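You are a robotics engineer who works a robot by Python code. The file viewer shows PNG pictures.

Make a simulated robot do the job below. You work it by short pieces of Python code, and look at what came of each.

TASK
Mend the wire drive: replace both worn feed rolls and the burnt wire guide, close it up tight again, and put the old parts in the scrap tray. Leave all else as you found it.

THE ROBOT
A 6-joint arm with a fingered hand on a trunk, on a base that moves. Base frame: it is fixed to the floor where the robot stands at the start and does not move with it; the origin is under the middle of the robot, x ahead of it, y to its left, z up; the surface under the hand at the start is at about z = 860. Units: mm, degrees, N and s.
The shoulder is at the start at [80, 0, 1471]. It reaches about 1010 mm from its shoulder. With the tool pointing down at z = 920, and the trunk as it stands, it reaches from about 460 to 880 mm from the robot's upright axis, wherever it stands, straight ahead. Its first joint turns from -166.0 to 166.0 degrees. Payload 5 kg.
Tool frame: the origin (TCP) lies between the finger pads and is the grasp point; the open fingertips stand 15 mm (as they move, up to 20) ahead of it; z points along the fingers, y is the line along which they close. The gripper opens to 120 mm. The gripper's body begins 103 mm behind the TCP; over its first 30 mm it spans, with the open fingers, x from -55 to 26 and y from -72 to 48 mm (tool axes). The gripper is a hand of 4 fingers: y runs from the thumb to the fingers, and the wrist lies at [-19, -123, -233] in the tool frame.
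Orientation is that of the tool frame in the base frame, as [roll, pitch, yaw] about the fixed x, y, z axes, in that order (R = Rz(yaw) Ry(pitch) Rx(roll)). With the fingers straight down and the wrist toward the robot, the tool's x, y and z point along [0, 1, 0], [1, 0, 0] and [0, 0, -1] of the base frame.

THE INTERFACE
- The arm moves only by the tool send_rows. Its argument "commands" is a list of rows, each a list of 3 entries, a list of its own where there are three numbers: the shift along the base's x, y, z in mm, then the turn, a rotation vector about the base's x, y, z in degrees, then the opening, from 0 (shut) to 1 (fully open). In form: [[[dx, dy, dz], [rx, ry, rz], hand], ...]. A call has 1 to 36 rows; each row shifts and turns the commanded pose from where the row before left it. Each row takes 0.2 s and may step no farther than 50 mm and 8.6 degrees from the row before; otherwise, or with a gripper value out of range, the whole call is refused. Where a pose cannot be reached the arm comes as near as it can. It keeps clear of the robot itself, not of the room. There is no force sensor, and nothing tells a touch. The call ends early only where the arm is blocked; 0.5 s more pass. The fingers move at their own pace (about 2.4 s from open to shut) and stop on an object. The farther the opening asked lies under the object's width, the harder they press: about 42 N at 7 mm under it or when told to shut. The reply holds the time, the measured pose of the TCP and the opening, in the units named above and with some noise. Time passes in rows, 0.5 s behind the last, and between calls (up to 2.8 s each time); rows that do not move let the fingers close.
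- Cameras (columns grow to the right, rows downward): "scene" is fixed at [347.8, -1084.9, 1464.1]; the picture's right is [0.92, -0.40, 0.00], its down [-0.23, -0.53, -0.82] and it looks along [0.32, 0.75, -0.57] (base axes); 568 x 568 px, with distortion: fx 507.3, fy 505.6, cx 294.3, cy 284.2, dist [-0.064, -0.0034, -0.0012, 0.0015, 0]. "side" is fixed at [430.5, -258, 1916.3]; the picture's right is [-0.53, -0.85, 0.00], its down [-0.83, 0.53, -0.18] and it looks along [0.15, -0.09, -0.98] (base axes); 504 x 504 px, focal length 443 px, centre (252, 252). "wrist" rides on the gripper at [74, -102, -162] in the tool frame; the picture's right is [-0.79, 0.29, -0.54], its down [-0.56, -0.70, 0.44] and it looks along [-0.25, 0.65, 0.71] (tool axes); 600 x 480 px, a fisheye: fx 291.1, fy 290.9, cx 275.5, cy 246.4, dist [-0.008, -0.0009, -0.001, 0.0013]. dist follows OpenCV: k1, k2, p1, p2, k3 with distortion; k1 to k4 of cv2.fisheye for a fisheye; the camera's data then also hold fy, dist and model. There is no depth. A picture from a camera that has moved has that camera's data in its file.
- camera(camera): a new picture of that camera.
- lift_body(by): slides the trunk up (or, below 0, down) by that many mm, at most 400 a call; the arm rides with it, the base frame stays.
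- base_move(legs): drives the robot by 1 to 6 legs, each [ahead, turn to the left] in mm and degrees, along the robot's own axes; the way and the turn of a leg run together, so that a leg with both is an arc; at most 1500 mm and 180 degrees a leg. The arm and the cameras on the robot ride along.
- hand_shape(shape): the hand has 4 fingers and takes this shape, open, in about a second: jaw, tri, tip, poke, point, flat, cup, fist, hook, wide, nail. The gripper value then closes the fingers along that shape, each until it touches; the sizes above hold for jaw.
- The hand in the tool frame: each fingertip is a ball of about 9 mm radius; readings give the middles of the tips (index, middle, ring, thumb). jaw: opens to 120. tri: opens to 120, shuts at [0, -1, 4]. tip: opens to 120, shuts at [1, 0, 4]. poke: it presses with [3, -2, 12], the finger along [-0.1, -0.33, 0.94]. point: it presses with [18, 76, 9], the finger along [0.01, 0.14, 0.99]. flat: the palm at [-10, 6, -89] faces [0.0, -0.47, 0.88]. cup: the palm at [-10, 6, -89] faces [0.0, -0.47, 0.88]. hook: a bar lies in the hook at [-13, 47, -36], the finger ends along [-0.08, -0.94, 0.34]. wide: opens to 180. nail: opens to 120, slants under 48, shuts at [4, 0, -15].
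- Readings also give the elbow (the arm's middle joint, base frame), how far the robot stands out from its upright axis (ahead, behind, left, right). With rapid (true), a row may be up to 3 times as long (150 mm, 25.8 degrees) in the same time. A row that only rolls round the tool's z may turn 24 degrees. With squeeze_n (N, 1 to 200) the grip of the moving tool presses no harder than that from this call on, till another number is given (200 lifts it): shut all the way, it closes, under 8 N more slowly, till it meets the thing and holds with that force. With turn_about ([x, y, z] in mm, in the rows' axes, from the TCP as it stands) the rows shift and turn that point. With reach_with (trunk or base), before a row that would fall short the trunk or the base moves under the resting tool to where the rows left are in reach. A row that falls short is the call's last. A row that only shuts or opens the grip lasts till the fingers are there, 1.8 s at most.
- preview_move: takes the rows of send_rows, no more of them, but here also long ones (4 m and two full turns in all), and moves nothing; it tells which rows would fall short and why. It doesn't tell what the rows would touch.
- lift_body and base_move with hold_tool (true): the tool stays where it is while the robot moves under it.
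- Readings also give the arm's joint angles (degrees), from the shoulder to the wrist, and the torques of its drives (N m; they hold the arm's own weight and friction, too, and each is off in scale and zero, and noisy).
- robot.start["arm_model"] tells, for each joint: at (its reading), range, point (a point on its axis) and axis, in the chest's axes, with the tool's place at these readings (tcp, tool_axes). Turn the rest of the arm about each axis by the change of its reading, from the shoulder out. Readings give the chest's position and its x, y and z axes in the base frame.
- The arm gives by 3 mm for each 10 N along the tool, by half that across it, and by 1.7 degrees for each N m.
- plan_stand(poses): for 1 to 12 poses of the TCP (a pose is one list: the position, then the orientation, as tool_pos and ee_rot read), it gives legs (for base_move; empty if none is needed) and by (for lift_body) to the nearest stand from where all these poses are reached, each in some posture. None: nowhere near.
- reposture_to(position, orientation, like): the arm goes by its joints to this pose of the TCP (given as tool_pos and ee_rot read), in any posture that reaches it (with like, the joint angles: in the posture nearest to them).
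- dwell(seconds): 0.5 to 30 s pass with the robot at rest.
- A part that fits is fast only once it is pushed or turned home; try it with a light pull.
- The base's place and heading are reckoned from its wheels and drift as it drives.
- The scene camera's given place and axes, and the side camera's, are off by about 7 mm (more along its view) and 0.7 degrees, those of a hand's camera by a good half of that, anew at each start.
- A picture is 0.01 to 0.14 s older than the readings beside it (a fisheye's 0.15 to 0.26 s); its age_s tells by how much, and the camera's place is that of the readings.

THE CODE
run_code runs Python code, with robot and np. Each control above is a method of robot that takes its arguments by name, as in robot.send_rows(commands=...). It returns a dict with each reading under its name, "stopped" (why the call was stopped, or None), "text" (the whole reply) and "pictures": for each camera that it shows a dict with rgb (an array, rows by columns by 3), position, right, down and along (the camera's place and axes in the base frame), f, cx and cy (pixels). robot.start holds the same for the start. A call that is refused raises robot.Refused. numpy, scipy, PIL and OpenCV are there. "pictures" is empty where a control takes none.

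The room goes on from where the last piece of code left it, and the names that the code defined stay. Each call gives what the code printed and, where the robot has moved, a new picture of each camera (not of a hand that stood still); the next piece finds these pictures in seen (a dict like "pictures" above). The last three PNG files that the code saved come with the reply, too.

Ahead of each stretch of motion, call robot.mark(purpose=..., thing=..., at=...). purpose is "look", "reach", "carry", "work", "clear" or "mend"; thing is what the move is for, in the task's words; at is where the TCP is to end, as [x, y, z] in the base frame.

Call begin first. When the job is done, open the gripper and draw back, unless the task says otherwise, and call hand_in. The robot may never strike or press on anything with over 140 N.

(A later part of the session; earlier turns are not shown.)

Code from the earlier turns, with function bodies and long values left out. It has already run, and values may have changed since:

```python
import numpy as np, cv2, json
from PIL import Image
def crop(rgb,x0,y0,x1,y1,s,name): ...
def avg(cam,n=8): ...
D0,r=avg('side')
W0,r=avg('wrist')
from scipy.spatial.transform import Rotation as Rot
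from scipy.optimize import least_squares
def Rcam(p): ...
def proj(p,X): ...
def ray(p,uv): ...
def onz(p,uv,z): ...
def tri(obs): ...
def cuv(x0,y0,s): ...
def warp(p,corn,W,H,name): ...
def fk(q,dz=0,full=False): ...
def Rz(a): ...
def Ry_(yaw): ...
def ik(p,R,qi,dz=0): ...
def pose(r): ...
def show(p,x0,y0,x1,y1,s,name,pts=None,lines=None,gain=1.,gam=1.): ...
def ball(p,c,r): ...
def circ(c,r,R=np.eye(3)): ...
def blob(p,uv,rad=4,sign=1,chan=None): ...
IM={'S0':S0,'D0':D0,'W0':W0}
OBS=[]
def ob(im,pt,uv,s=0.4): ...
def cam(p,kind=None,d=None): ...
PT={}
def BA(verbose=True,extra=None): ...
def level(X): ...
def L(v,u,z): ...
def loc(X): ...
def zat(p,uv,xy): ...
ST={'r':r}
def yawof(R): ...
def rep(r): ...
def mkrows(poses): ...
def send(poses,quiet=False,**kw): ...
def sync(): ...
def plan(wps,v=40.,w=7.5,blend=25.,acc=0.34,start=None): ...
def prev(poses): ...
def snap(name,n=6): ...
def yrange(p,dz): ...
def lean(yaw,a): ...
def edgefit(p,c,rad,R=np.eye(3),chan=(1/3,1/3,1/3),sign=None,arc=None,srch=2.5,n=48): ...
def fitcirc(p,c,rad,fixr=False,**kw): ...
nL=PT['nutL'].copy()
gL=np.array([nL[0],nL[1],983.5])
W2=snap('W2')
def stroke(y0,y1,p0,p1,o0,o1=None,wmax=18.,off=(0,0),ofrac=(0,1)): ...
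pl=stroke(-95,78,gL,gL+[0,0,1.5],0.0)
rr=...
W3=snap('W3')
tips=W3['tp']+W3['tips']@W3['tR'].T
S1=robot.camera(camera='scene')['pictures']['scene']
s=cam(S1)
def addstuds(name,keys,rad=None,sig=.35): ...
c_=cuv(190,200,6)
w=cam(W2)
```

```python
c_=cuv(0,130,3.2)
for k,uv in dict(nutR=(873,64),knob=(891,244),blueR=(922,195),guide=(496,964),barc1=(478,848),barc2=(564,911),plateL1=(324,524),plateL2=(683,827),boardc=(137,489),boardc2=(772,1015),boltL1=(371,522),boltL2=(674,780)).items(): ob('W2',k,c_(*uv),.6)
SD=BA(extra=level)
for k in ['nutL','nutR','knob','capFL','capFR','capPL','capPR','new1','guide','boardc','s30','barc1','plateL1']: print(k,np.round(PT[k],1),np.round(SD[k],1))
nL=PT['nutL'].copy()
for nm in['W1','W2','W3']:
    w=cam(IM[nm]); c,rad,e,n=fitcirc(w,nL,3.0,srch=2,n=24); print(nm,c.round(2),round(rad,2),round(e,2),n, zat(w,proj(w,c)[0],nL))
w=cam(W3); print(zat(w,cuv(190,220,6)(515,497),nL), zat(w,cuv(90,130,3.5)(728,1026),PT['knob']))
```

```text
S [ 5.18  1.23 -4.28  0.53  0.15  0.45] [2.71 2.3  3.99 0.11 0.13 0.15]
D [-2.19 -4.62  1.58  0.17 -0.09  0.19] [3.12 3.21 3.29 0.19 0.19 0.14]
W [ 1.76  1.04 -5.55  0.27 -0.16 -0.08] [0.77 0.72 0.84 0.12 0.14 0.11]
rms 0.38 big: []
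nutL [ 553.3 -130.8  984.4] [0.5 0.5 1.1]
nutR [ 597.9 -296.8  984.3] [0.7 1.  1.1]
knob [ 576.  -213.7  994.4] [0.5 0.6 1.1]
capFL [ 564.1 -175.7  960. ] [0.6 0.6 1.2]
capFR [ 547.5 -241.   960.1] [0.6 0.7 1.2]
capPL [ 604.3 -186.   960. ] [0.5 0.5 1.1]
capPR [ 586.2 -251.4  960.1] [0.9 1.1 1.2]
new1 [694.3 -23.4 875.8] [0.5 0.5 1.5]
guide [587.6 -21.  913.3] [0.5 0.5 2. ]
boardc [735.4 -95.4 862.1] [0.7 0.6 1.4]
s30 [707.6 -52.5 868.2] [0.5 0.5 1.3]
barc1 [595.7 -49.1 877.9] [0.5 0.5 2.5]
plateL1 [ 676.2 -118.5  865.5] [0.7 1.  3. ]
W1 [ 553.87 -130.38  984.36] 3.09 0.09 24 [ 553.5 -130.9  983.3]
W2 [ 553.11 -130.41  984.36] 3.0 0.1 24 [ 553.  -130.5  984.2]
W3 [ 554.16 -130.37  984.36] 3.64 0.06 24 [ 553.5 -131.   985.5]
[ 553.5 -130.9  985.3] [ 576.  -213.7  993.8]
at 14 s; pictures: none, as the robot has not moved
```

```python
OFF=(0,-2.)
def atoff(c,yaw,off=OFF): return np.array(c,float)-Ry_(yaw)@np.array([off[0],off[1],0.])
def brief(r,c):
    p,R=pose(r); t=p+np.array(r['fingertips'])@R.T
    print('   tip r/z:',[(round(float(np.linalg.norm((x-c)[:2])),1),round(float(x[2]),1)) for x in t[[0,1,3]]])
def regrip(c,z,ya,yb,o=0.36,sq=20,rise=2.):
    """let go at yaw yb, swing back to ya, shut, turn to yb"""
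    g=np.array([c[0],c[1],z]); p0=ST['p']+ST['R']@np.array([OFF[0],OFF[1],0.])
    pl=[(ST['p'],ST['R'],o)]+stroke(yawof(ST['R']),ya,p0,g,o,off=OFF,wmax=22)
    r=send(pl); brief(r,c)
    r=send([(ST['p'],ST['R'],0.)],squeeze_n=sq); brief(r,c)
    r=send(stroke(ya,yb,g,g+[0,0,rise],0.,off=OFF)); brief(r,c)
    return r
r=regrip(nL,982.7,-95,78,rise=3.)
def nutz(name,c,z0):
    W=snap(name); w=cam(W); cc,rad,e,n=fitcirc(w,[c[0],c[1],z0],3.3,srch=2.5,n=24); print('nut',zat(w,proj(w,cc)[0],c),round(rad,2),round(e,2))
    tips=W['tp']+W['tips']@W['tR'].T
    show(w,200,230,350,380,6,'a.png',[[c[0],c[1],z0]],[ball(w,t,9) for t in tips]+[circ([c[0],c[1],z0],13.5)],gam=.7)
nutz('W4',nL,986.5)
```

```text
t 17.8 pos [ 554.6 -131.8  985.4] yaw -94.8 err [1.4 1.  2.7] [-0.5 -0.2  0.2] w 42.8 stop None trunk 30.0
   tips [[10.9, 31.3, 5.2], [-10.6, 30.9, 4.8], [-33.4, -8.1, -65.0], [-0.4, -31.9, 3.5]] q [0.9, 13.2, 0.0, 96.1, -39.5, -107.3, 81.0] tq [0.77, 14.2, -1.51, 6.8, 0.01, -0.15, -0.24]
   tip r/z: [(34.5, 980.5), (33.1, 980.8), (31.0, 981.6)]
t 20.1 pos [ 553.  -133.3  985. ] yaw -95.0 err [-0.2 -0.5  2.3] [-0.2 -0.2 -0. ] w 12.8 stop None trunk 30.0
   tips [[10.7, 9.1, 5.1], [-10.8, 10.7, 5.2], [-32.9, -8.4, -72.0], [0.3, -25.6, 4.7]] q [1.1, 13.2, 0.0, 96.1, -39.4, -107.4, 81.1] tq [-1.02, 14.53, -1.52, 7.43, 0.63, -0.09, -0.3]
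   tip r/z: [(15.7, 980.0), (17.1, 979.8), (23.1, 980.2)]
t 23.2 pos [ 553.8 -124.5  986. ] yaw 78.1 err [0.  4.4 0.3] [ 0.5 -0.5  0.1] w 12.2 stop None trunk 30.0
   tips [[10.8, 11.2, 5.1], [-12.4, 10.5, 5.3], [-32.7, -4.8, -78.4], [0.0, -22.5, 3.7]] q [28.5, 22.5, 0.0, 82.5, 39.1, -111.7, -94.1] tq [3.82, 23.5, -1.22, 9.21, -1.3, 0.61, -0.38]
   tip r/z: [(21.0, 980.9), (20.4, 980.9), (16.2, 982.1)]
nut [ 552.3 -129.7  985.4] 4.0 0.11
at 23 s; pictures: scene, wrist, side, a.png
```

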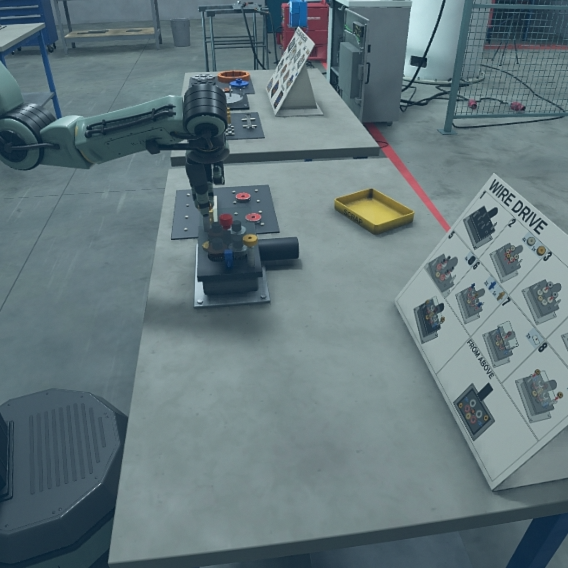

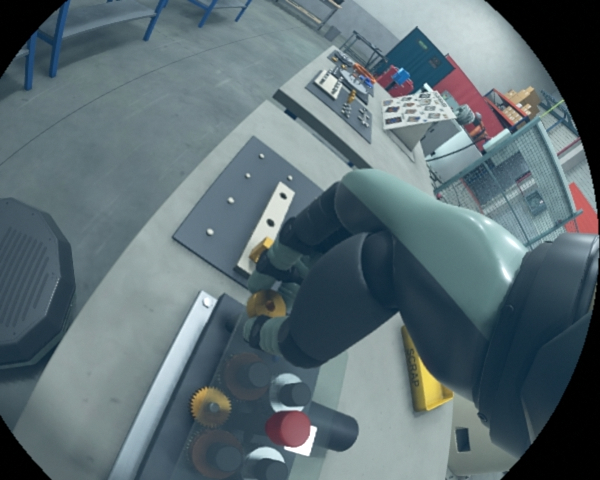

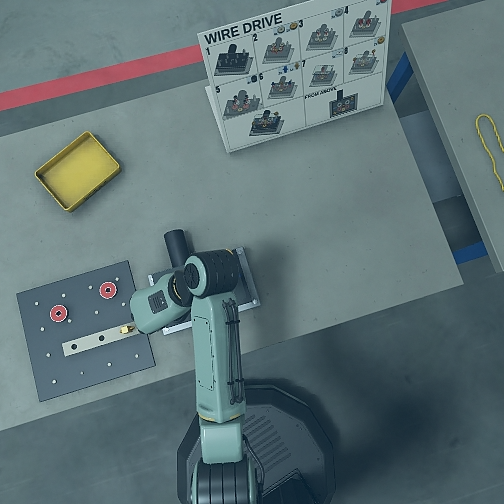

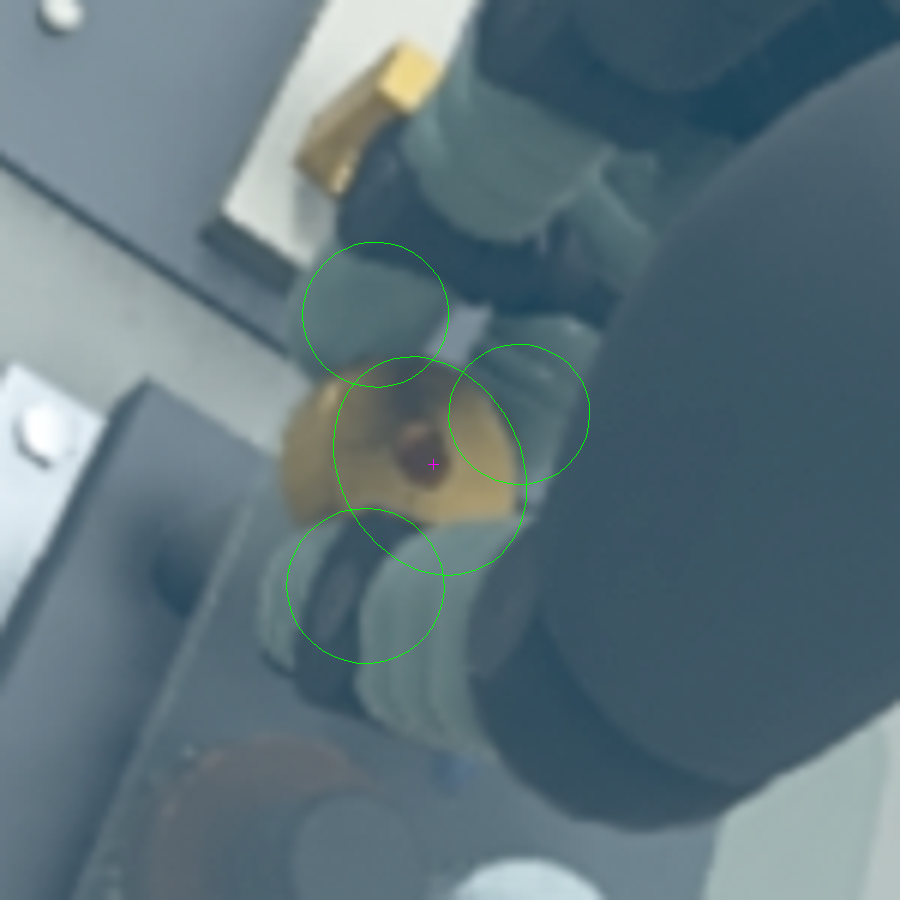

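```python
W4=IM['W4']; w=cam(W4); tips=W4['tp']+W4['tips']@W4['tR'].T
W4b=snap('W4',16)
show(w,235,270,305,340,14,'a.png',None,None,gam=.7,gain=1.4)
S1,_=avg('scene',4); s=cam(S1)
show(s,185,185,235,235,20,'b.png',None,[circ(nL,13.5)],gam=.6,gain=1.3)
show(cam(W3),235,270,305,340,14,'c.png',None,None,gam=.7,gain=1.4)
print(ST['r']['text'])
```

```text
clock: 23.2
tool_pos: [553.8, -124.5, 986.0]
ee_rot: [179.4, 0.4, 168.1]
grip_width: 12.2
shape: tri
fingertips: [[10.8, 11.2, 5.1], [-12.4, 10.5, 5.3], [-32.7, -4.8, -78.4], [0.0, -22.5, 3.7]]
joint angles: [28.5, 22.5, 0.0, 82.5, 39.1, -111.7, -94.1]
joint torques: [3.82, 23.5, -1.22, 9.21, -1.3, 0.61, -0.38]
elbow: [250.0, -90.2, 1166.8]
joints allow a turn about the tool's z of: [180.0, -10.0]
trunk travel left (down, up): [-810.0, 30.0]
robot x, y, heading: [0.3, -0.0, -0.4]
stands out: [615.0, 296.0, 338.0, 338.0]
chest position: [-0.4, 2.5, 1527.6]
chest axes: [[1.0, 0.0001, 0.0004], [-0.0001, 1.0, -0.0011], [-0.0004, 0.0011, 1.0]]
at 23 s; pictures: a.png, b.png, c.png
```

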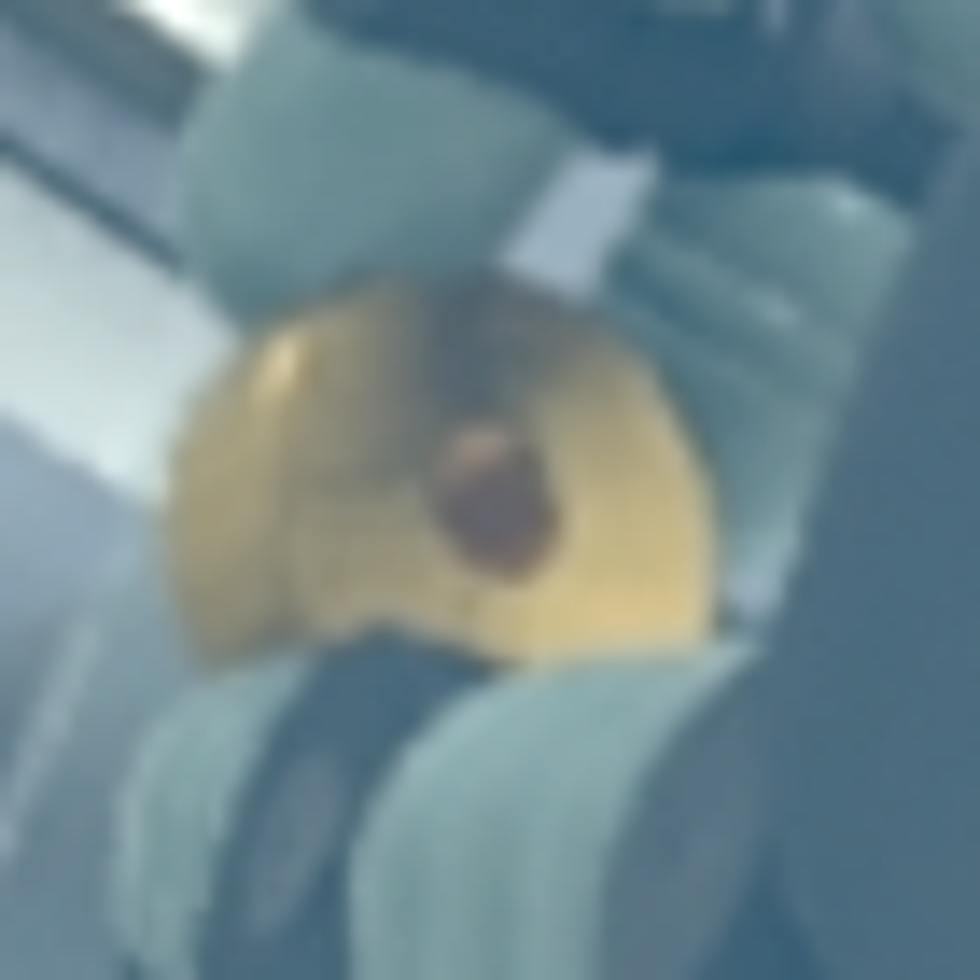

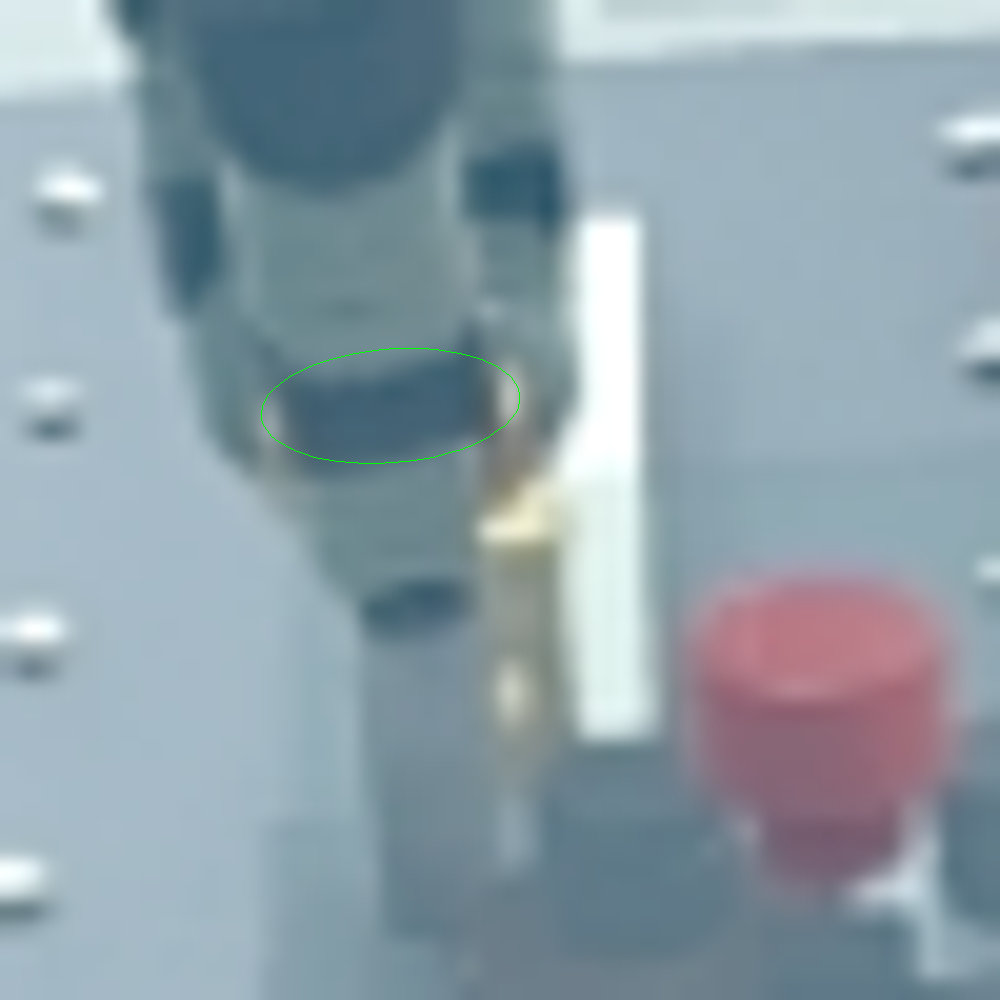

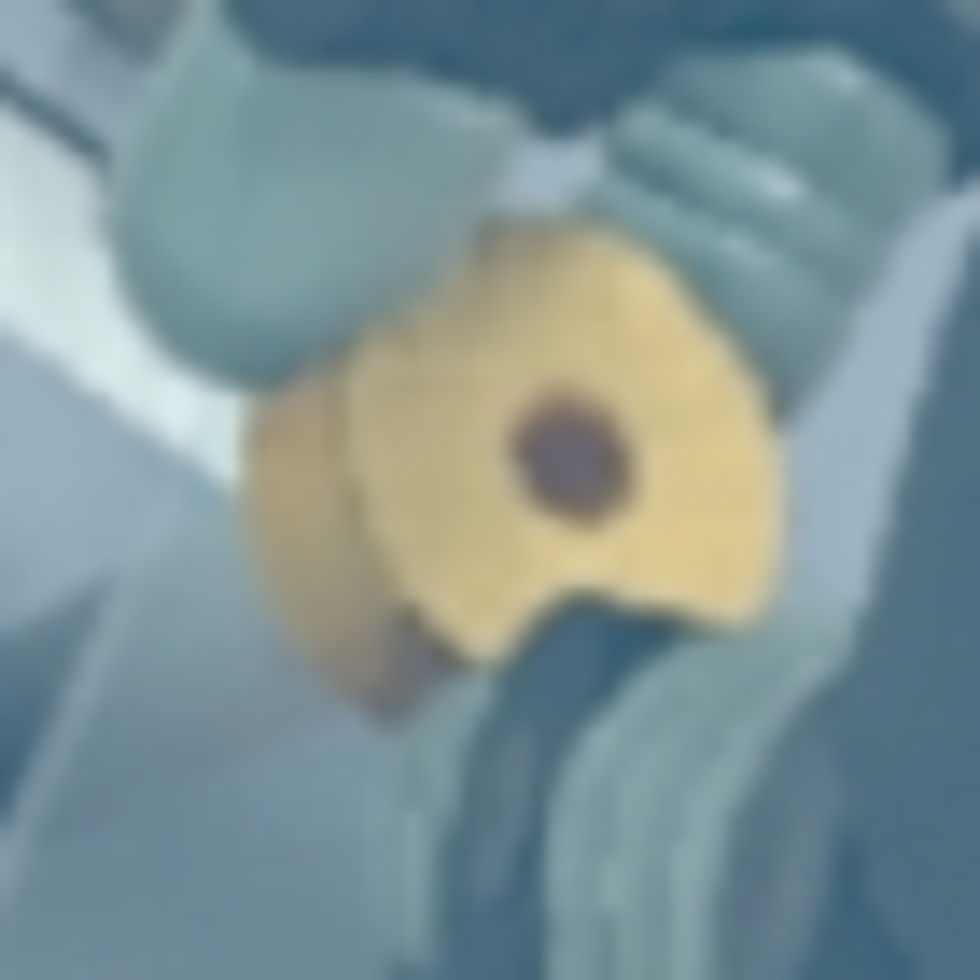

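```python
def cylfit(views,c0,rad,h,tilt0=(0,0),prior=None,hole_r=None):
    """views: (cam, dict(top=[uv],bot=[uv],hole=uv)); returns top centre, axis"""
    def f(x):
        R=Rot.from_rotvec(np.radians([x[3],x[4],0])).as_matrix(); c=x[:3]; r=[]
        t=np.linspace(0,2*np.pi,361)[:,None]; ring=rad*(R[:,0]*np.cos(t)+R[:,1]*np.sin(t))
        for w,o in views:
            for key,cc in(('top',c),('bot',c-h*R[:,2])):
                if key in o:
                    U=proj(w,cc+ring); ctr=proj(w,cc)[0]
                    for uv in o[key]:
                        k=np.argmin(np.linalg.norm(U[:-1]-uv,axis=1)); tg=U[k+1]-U[k]; tg/=np.linalg.norm(tg); d=uv-U[k]; r.append(tg[0]*d[1]-tg[1]*d[0])
            if 'hole' in o: r+=list(2*(proj(w,c)[0]-o['hole']))
        if prior: r+=list(prior(c,R))
        return np.array(r)
    s=least_squares(f,[*c0,*tilt0],diff_step=None,x_scale=[1,1,1,3,3]); R=Rot.from_rotvec(np.radians([*s.x[3:],0])).as_matrix()
    return s.x[:3],R,np.sqrt((s.fun**2).mean())
c_=cuv(235,270,14)
o3=dict(top=[c_(*u) for u in[(350,400),(365,520),(410,610),(480,660),(600,225),(700,300),(770,420),(785,520),(770,600)]],bot=[c_(*u) for u in[(245,430),(245,520),(290,630),(380,715)]],hole=c_(572,460))
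o4=dict(top=[c_(*u) for u in[(285,540),(295,440),(305,620),(480,275),(560,300),(640,360),(690,450),(715,550),(712,620)]],bot=[c_(*u) for u in[(165,520),(175,460),(200,400),(190,640),(250,335)]],hole=c_(497,505))
for W,o in((W3,o3),(W4,o4)):
    for rad,h in((13,9),(13.5,9),(13.5,10)):
        c,R,e=cylfit([(cam(W),o)],nL,rad,h,prior=lambda c,R:[(c[2]-986)/3]); print(rad,h,c.round(1),R[:,2].round(2),'tilt',np.degrees(np.arccos(R[2,2])).round(1),'base',(c-14*R[:,2]-nL).round(1),e.round(2))
print(tips.round(1))
```

```text
13 9 [ 550.7 -133.3  989.8] [ 0.01 -0.02  1.  ] tilt 1.0 base [-2.7 -2.3 -8.6] 0.56
13.5 9 [ 551.9 -132.2  987.8] [0.03 0.01 1.  ] tilt 2.0 base [ -1.9  -1.5 -10.5] 0.38
13.5 10 [ 553.  -131.3  986.2] [ 0.02 -0.01  1.  ] tilt 1.4 base [ -0.7  -0.3 -12.2] 0.24
13 9 [ 550.2 -132.   989.4] [ 0.05 -0.03  1.  ] tilt 3.1 base [-3.8 -0.8 -9. ] 0.72
13.5 9 [ 551.4 -131.   987.4] [0.06 0.02 1.  ] tilt 3.5 base [ -2.8  -0.4 -10.9] 0.63
13.5 10 [ 552.3 -130.2  985.9] [0.05 0.   1.  ] tilt 3.1 base [ -1.8   0.6 -12.4] 0.56
[[ 545.6 -111.3  980.9]
 [ 568.1 -116.7  980.9]
 [ 584.1 -136.6 1064.6]
 [ 549.2 -146.5  982.1]]
at 23 s; pictures: none, as the robot has not moved
```

```python
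CR=(Rcam(W0)@W0['tR']); CP=(W0['position']-W0['tp'])@W0['tR']; print(CP,CR)
def tcp_of(p):
    R=Rcam(p); U,_,Vt=np.linalg.svd(R.T@CR); R=U@Vt; return p['position']-R@CP,R
for nm in['W0','W1','W2','W3','W4']:
    p,R=tcp_of(IM[nm]); print(nm,p.round(1),IM[nm]['tp'],np.degrees(Rot.from_matrix(R@IM[nm]['tR'].T).as_rotvec()).round(2))
p,R=tcp_of(IM['W4']); tips=p+W4['tips']@R.T
w=cam(IM['W4']); c=np.array([552.3,-130.2,985.9])
show(w,235,270,305,340,14,'a.png',[c],[circ(c,13.5),circ(c-[0,0,10],13.5)]+[ball(w,t,9) for t in tips[[0,1,3]]],gam=.7,gain=1.4)
show(w,90,130,370,480,3.5,'c.png',[PT[k] for k in PT if k[:3]!='tip'],None,gam=.7)
```

```text
[  72.87669104 -100.89006305 -162.1763333 ] [[-0.7886032   0.28857239 -0.54309717]
 [-0.56007742 -0.70174826  0.44037589]
 [-0.25403949  0.6514108   0.71493801]]
W0 [ 714.7    1.4 1063.4] [ 714.7    1.4 1063.4] [ 0. -0.  0.]
W1 [ 558.5 -129.5 1026.3] [ 556.2 -127.1 1027.9] [ 0.02 -0.09  0.32]
W2 [ 556.3 -133.7  985.6] [ 554.8 -132.9  985.2] [-0.06  0.05  0.08]
W3 [ 550.  -130.8  983.8] [ 550.9 -129.1  985.3] [ 0.02 -0.04 -0.05]
W4 [ 552.6 -126.   984.5] [ 553.8 -124.5  986. ] [0.1  0.08 0.24]
at 23 s; pictures: a.png, c.png
```

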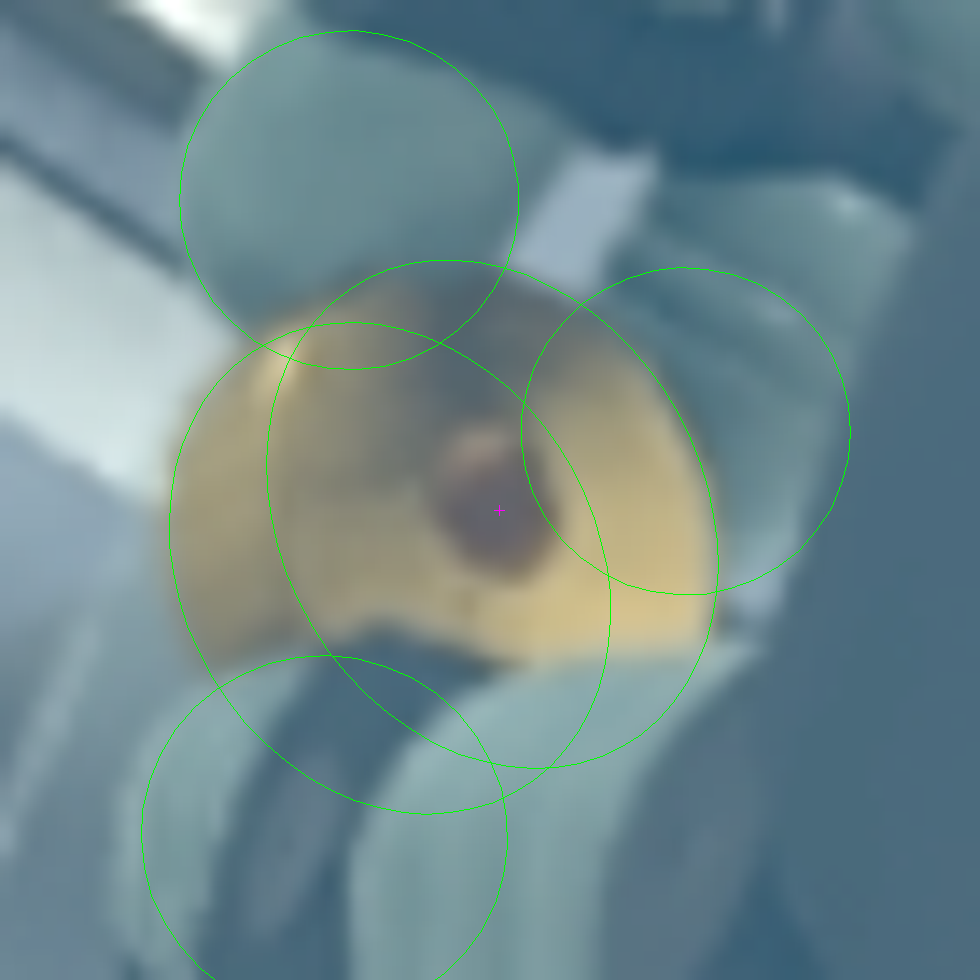

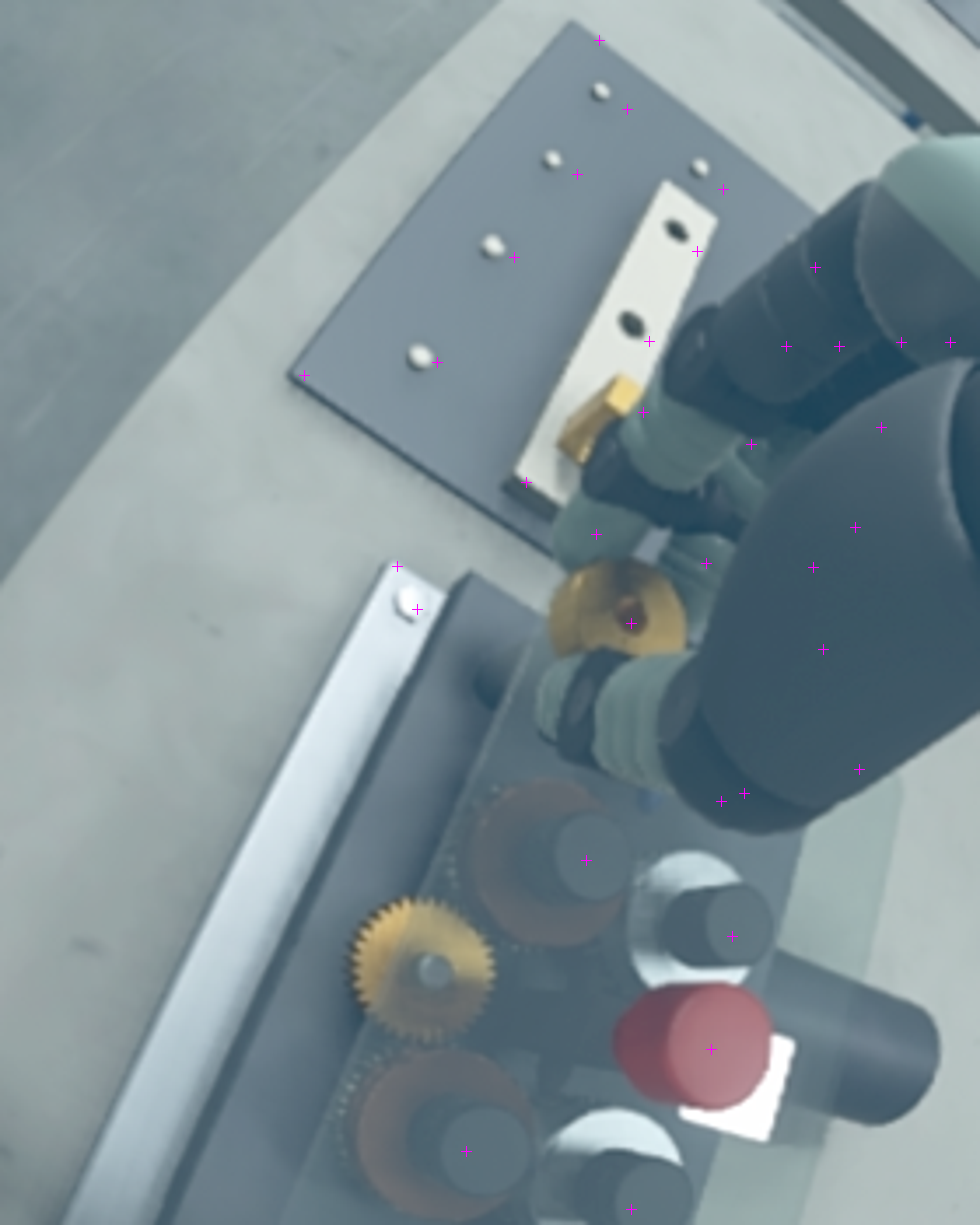

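```python
def pnp(p,obs,sp=5.,sr=3.):
    w0=cam(p); X=np.array([PT[k] if isinstance(k,str) else k for k,_ in obs]); U=np.array([u for _,u in obs])
    f=lambda d:np.r_[((proj(cam(w0,'W',d),X)-U)/.4).ravel(),d[:3]/sp,d[3:]/sr]
    s=least_squares(f,np.zeros(6),loss='soft_l1'); w=cam(w0,'W',s.x)
    return w,np.sqrt(np.mean((proj(w,X)-U)**2)),s.x
def hand_from(w,p):
    """true tool pose from a true camera pose w; p is the raw picture"""
    w0=cam(p); tp0,tR0=tcp_nom(p); M=Rcam(w).T@Rcam(w0)
    return w['position']+M@(tp0-w0['position']),M@tR0
CPn=np.array([74.,-102,-162])
def tcp_nom(p):
    R=Rcam(p); U,_,Vt=np.linalg.svd(R.T@CR); R=U@Vt; return p['position']-R@CPn,R
c_=cuv(90,130,3.5); W4=IM['W4']
obs=[(k,blob(W4,c_(*u),4)) for k,u in dict(s03=(600,91),s13=(552,159),s23=(492,245),s33=(420,356),s02=(699,166)).items()]
obs+=[(k,c_(*u)) for k,u in dict(boardc2=(291,372),boardc4=(571,20),plateL2=(393,562),boltL2=(408,603),capFL=(591,856),capPL=(739,925),capFR=(484,1151),knob=(720,1044),hole1=(676,230),hole2=(632,324)).items()]
w4,e,d_=pnp(W4,obs); print(e,d_.round(2))
p,R=hand_from(w4,W4); p0,R0=tcp_nom(W4); print(p.round(1),p0.round(1),np.degrees(Rot.from_matrix(R@R0.T).as_rotvec()).round(2))
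print((p+W4['tips']@R.T).round(1))
for rad,h in((13.5,10),):
    c,Rn,e=cylfit([(w4,o4)],nL,rad,h,prior=lambda c,R:[(c[2]-986)/3]); print(rad,h,c.round(1),Rn[:,2].round(2),e.round(2))
print(zat(w4,o4['hole'],nL))
Dn=robot.camera(camera='side')['pictures']['side']
Image.fromarray(np.clip(np.abs(Dn['rgb'].astype(int)-D0['rgb'])*3,0,255).astype(np.uint8)).resize((1008,1008)).save('a.png')
print(W4['position'],W4['along'],W4['age_s'])
```

```text
0.42518328387994275 [-0.61 -5.15  1.44  1.73 -0.93 -1.93]
[ 555.5 -125.7  984.9] [ 553.9 -125.1  984.7] [-0.3   0.2  -2.73]
[[ 547.8 -112.1  979.8]
 [ 570.1 -118.6  979.7]
 [ 585.6 -138.9 1063.3]
 [ 549.9 -147.5  981. ]]
13.5 10 [ 553.7 -130.6  986. ] [0.06 0.   1.  ] 0.56
[ 553.2 -130.6  986.5]
[ 459.6 -211.8 1145.1] [ 0.3858  0.5942 -0.7057] 0.225
at 23 s; pictures: a.png
```

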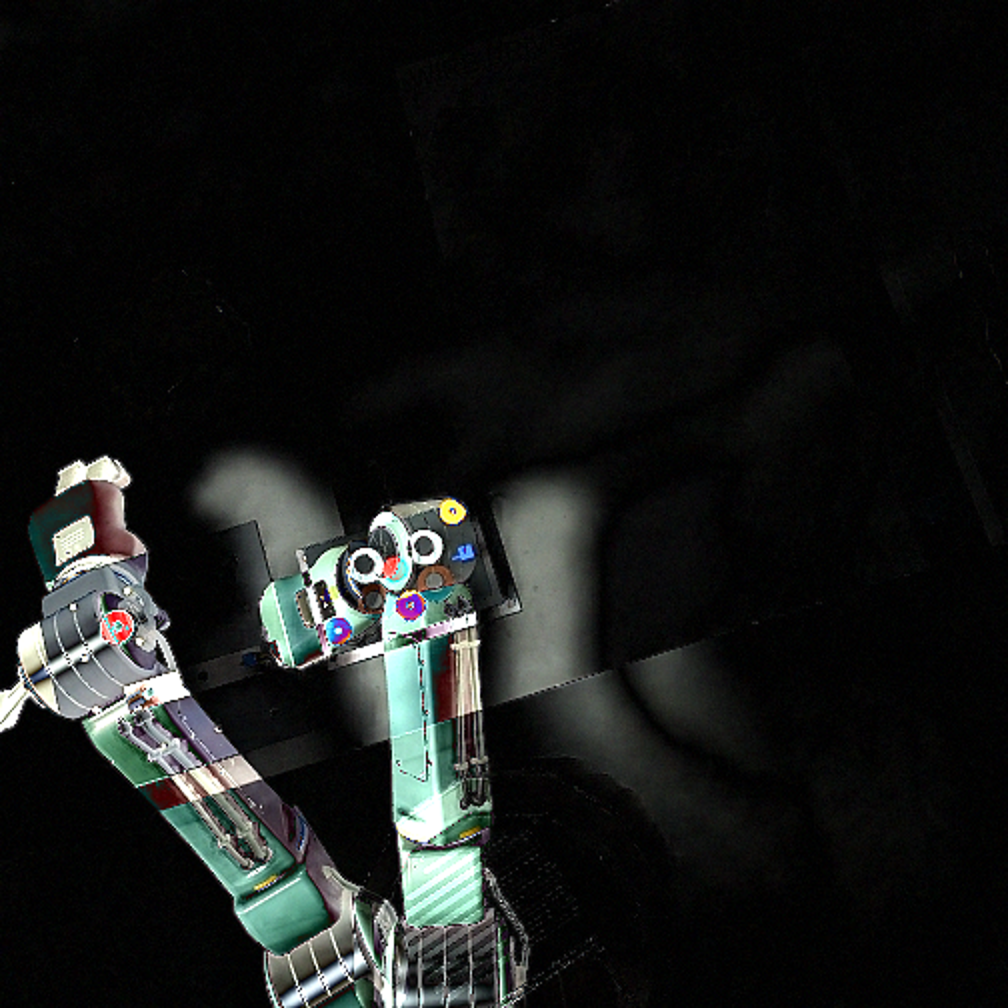

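```python
def hold(n=1): return [(ST['p'].copy(),ST['R'],ST['o'])]*n
def tail(pl,n=1): return pl+[pl[-1]]*n
p=ST['p']+[0,1.5,0]
pl=[(p+[0,0,1.5],ST['R'],0.),(p+[0,0,3],ST['R'],0.),(p+[0,0,4],ST['R'],0.)]
r=send(tail(pl,1)); brief(r,nL)
W=snap('W5'); w=cam(W); print(tcp_nom(W)[0].round(1))
show(w,90,130,370,480,3.5,'c.png',[PT[k] for k in PT if k[:3]!='tip'],None,gam=.7)
nutz('W5',nL,986.5)
```

```text
t 24.0 pos [ 552.  -126.1  987. ] yaw 78.2 err [-1.8  1.3 -2.7] [ 0.4 -0.1  0.2] w 12.2 stop None trunk 30.0
   tips [[11.0, 10.6, 5.0], [-12.4, 10.5, 5.3], [-32.7, -4.8, -78.4], [-0.1, -24.2, 3.0]] q [28.4, 22.4, 0.0, 82.8, 38.9, -112.1, -93.7] tq [3.11, 26.39, -1.75, 11.13, 0.58, -0.04, -0.24]
   tip r/z: [(20.0, 982.1), (18.0, 981.8), (20.0, 983.8)]
[ 553.1 -125.7  985.5]
nut [ 552.8 -130.3  985.1] 3.9 0.09
at 24 s; pictures: scene, wrist, side, c.png, a.png
```

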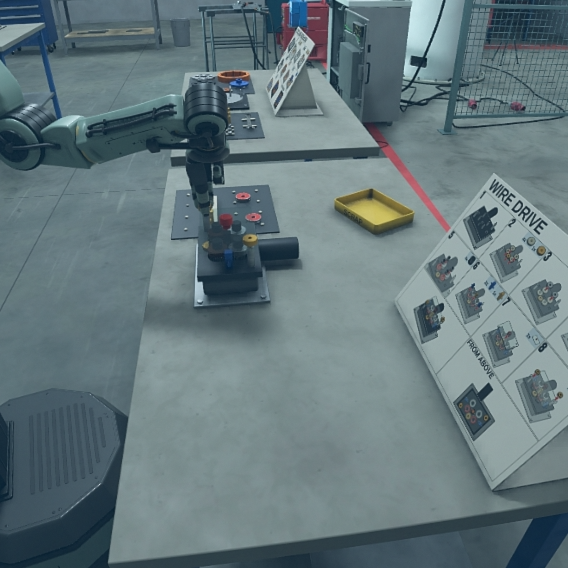

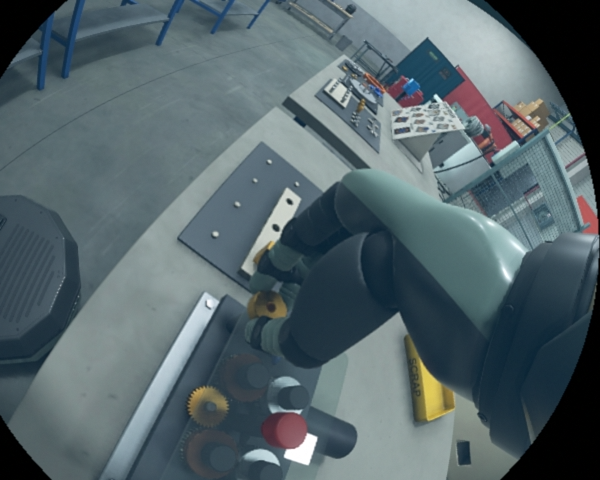

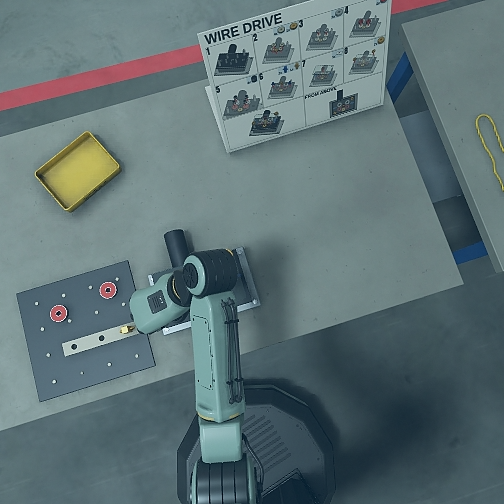

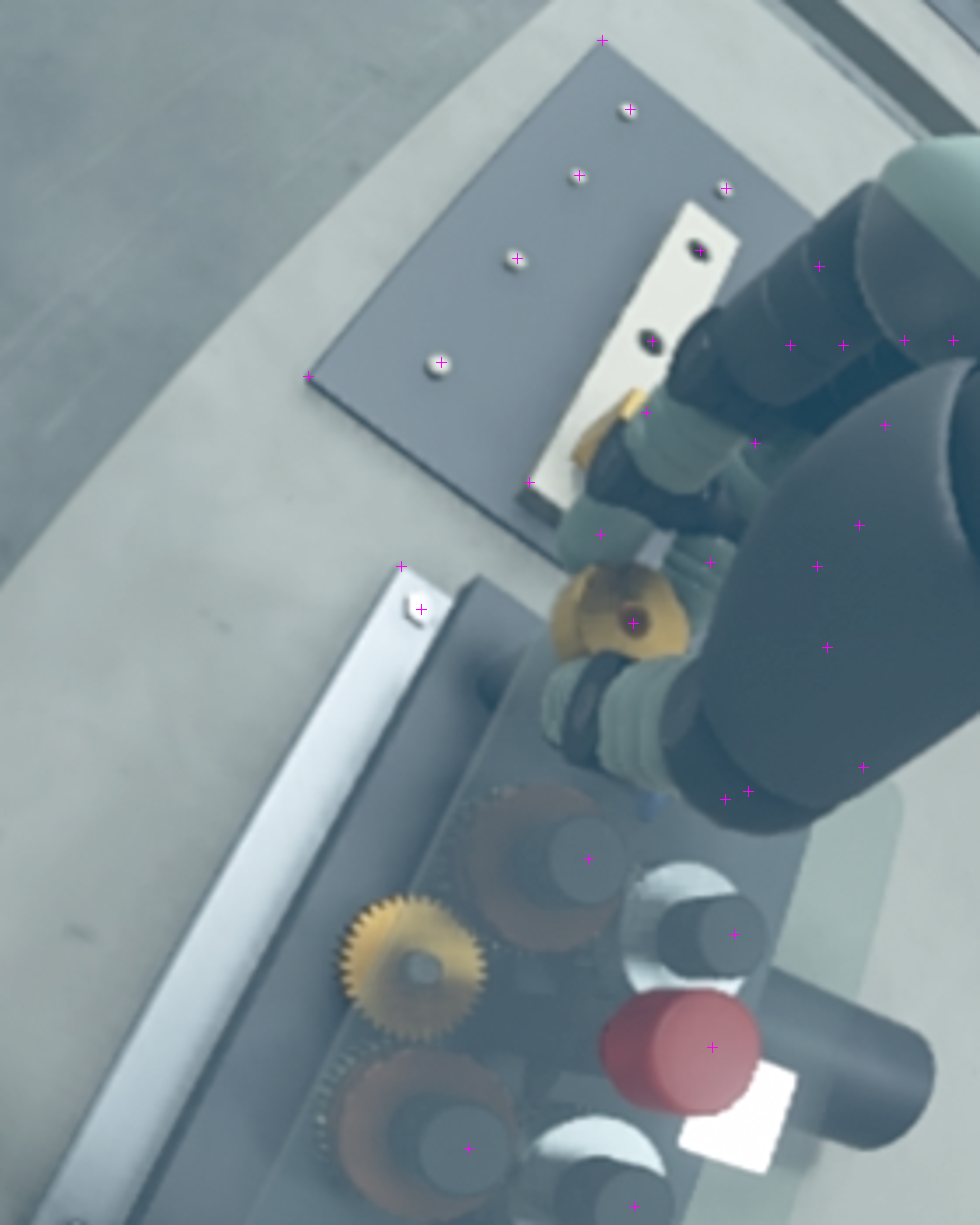

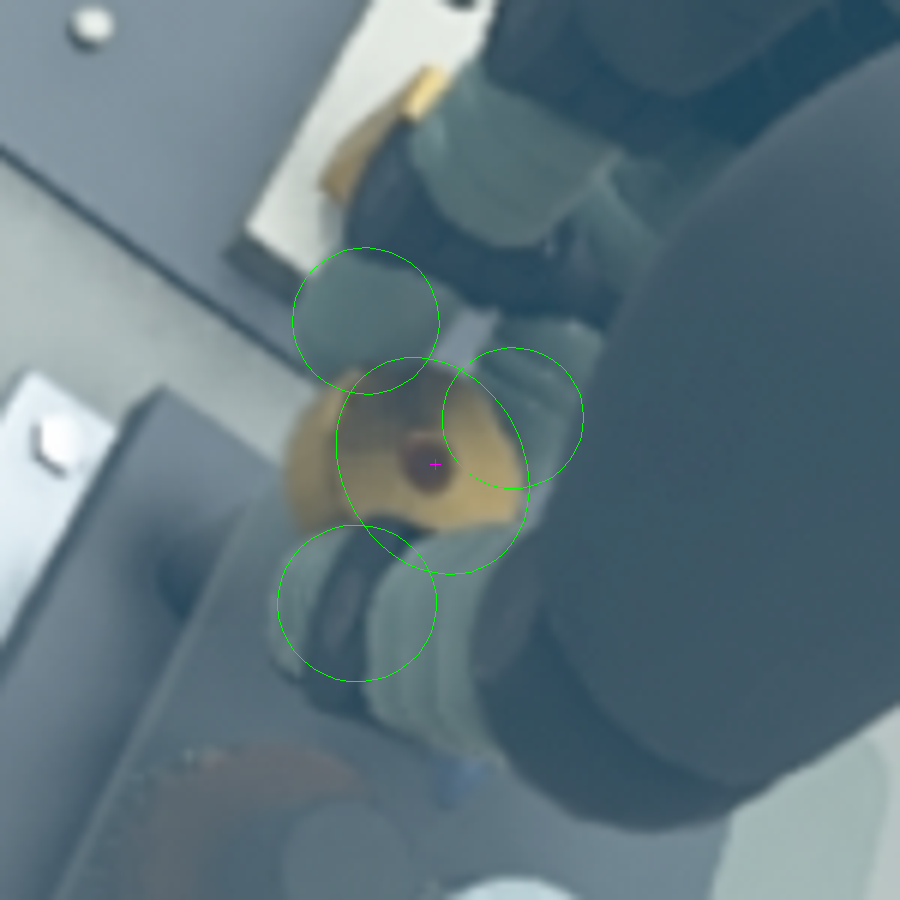

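```python
def autoobs(W,studs,circs):
    w=cam(W); obs=[]
    for k in studs:
        uv0=proj(w,PT[k])[0]; obs.append((k,blob(W,uv0,max(2.5,4.2*291/np.linalg.norm(PT[k]-w['position'])+1.3))))
    for k,rad,ch in circs:
        c,rr_,e,n=fitcirc(w,PT[k],rad,chan=ch,srch=2); obs.append((k,proj(w,c)[0])); print('   ',k,(c-PT[k]).round(2),round(rr_,2),round(e,2),n)
    return obs
G=(1/3,1/3,1/3)
for nm in['W3','W5']:
    W=IM[nm]; obs=autoobs(W,['s03','s13','s23','s33','s02'],[('capFL',9.5,G),('capPL',9.5,G),('capFR',9.5,G),('knob',12.5,G)])
    w,e,d_=pnp(W,obs,2,.5); c,rad,e2,n=fitcirc(w,[nL[0],nL[1],985.5],3.5,srch=2.5,n=24)
    print(nm,round(e,2),d_.round(2),zat(w,proj(w,c)[0],nL),rad,hand_from(w,W)[0].round(1),W['tp'])
    show(w,235,270,305,340,14,nm+'.png',None,[circ([nL[0],nL[1],z],13.5) for z in(984.3,)]+[circ([nL[0],nL[1],984.3],3.5)],gam=.7,gain=1.4)
W=IM['W2']; w=cam(W); show(w,235,270,305,340,14,'W2.png',None,[circ([nL[0],nL[1],z],13.5) for z in(984.3,)]+[circ([nL[0],nL[1],984.3],3.5)],gam=.7,gain=1.4)
```

```text
capFL [1.08 0.17 0.  ] 9.81 0.24 34
    capPL [ 0.48 -0.41  0.  ] 10.01 0.15 43
    capFR [-0.22 -0.53  0.  ] 9.31 0.07 43
    knob [-0.59 -0.1   0.  ] 12.05 0.21 46
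W3 0.42 [ 0.37  0.61  0.54 -0.12  0.02 -0.13] [ 553.6 -131.1  985.8] 3.6174774078493184 [ 551.8 -129.7  983.6] [ 550.9 -129.1  985.3]
    capFL [-0.14 -0.19  0.  ] 9.24 0.08 37
    capPL [-0.21 -0.29  0.  ] 10.01 0.12 39
    capFR [-0.94 -0.47  0.  ] 9.3 0.07 46
    knob [-1.01 -0.87  0.  ] 11.98 0.24 45
W5 0.28 [ 0.93  0.23  0.72 -0.05  0.07 -0.04] [ 553.  -130.4  986.1] 3.9234452094546435 [ 554.  -125.2  985.3] [ 552.  -126.1  987. ]
at 24 s; pictures: W3.png, W5.png, W2.png
```

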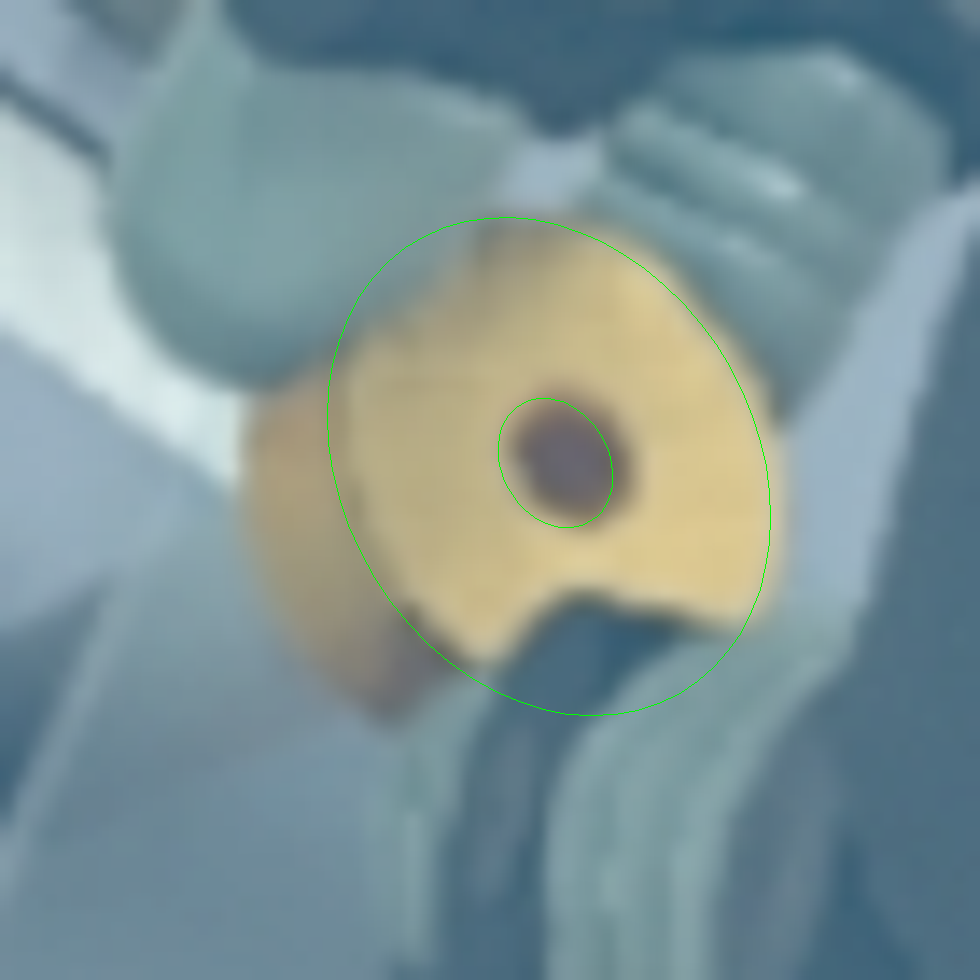

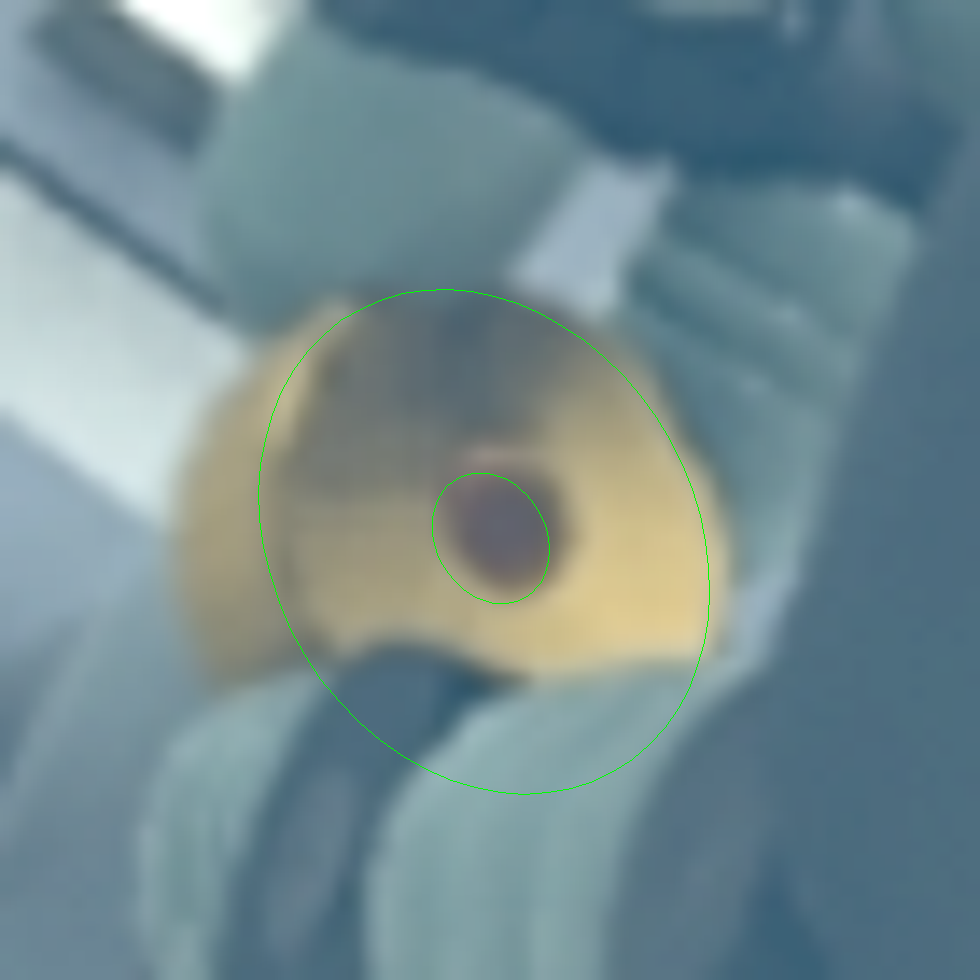

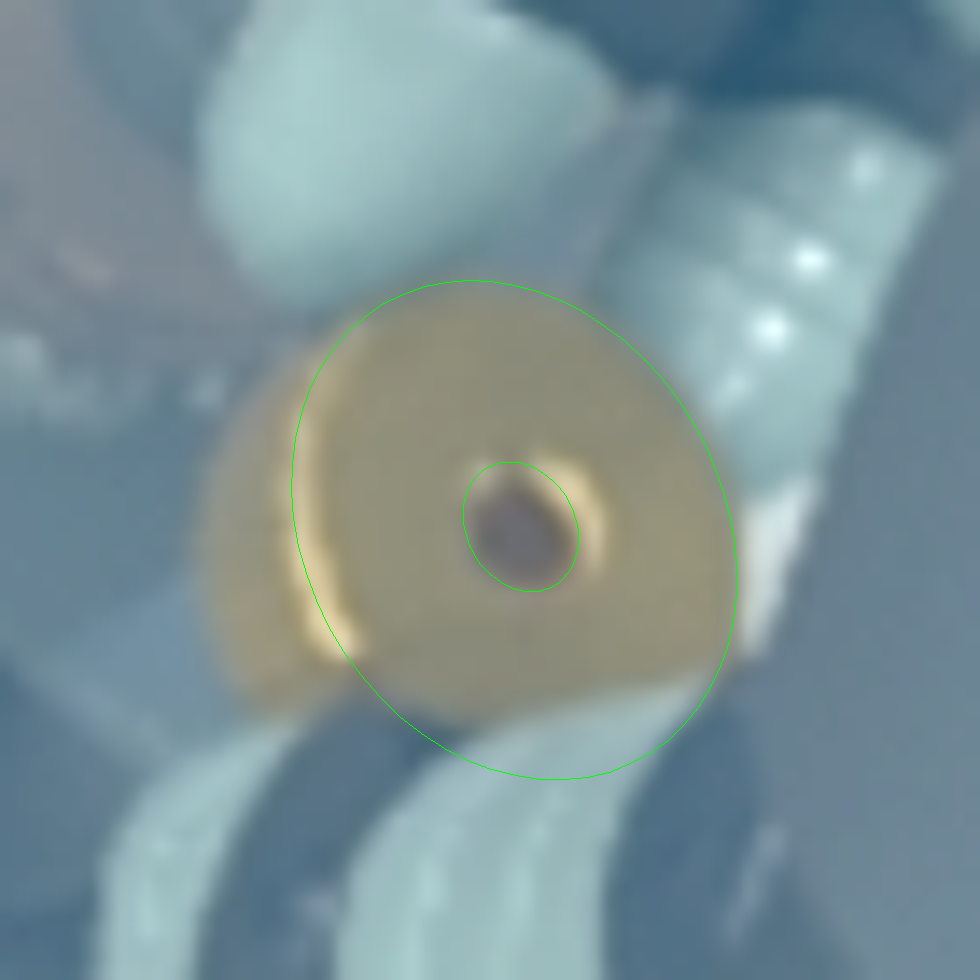

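```python
OFF=(0,-4.5)
def axis_now(): return ST['p']+ST['R']@np.array([OFF[0],OFF[1],0.])
def unscrew_once(c,z,ya,yb,o=0.36,sq=20,rise=5.):
    g=np.array([c[0],c[1],z])
    pl=[(ST['p'],ST['R'],o)]+stroke(yawof(ST['R']),ya,axis_now(),g,o,off=OFF,wmax=22)
    pl+=[(pl[-1][0],pl[-1][1],0.)]*2
    s=stroke(ya,yb,g,g,0.,off=OFF,wmax=20); n=len(s)
    s=[(p+[0,0,rise*((i+1)/n)**2],R,o_) for i,(p,R,o_) in enumerate(s)]
    r=send(pl+tail(s,1),squeeze_n=sq); brief(r,c)
    return r['tool_pos'][2]-ST['p'][2]
NST={'L':2}
e=unscrew_once(nL,984.5,-97,80); NST['L']+=1; print(e)
nutz('W6',nL,986.5)
```

```text
t 33.0 pos [ 553.8 -124.3  985. ] yaw 80.0 err [-0.3  2.1 -4.5] [ 0.3 -0.2  0. ] w 11.4 stop None trunk 30.0
   tips [[11.9, 10.9, 5.3], [-11.2, 9.3, 5.5], [-32.7, -4.8, -78.4], [1.6, -25.6, 2.9]] q [28.0, 23.1, 0.0, 81.7, 38.7, -112.6, -95.3] tq [3.41, 25.09, -1.41, 9.94, -0.24, -0.26, -0.2]
   tip r/z: [(21.5, 979.7), (19.0, 979.6), (19.2, 982.0)]
-4.5
nut [ 552.4 -129.8  986.9] 3.77 0.07
at 33 s; pictures: scene, wrist, side, a.png
```

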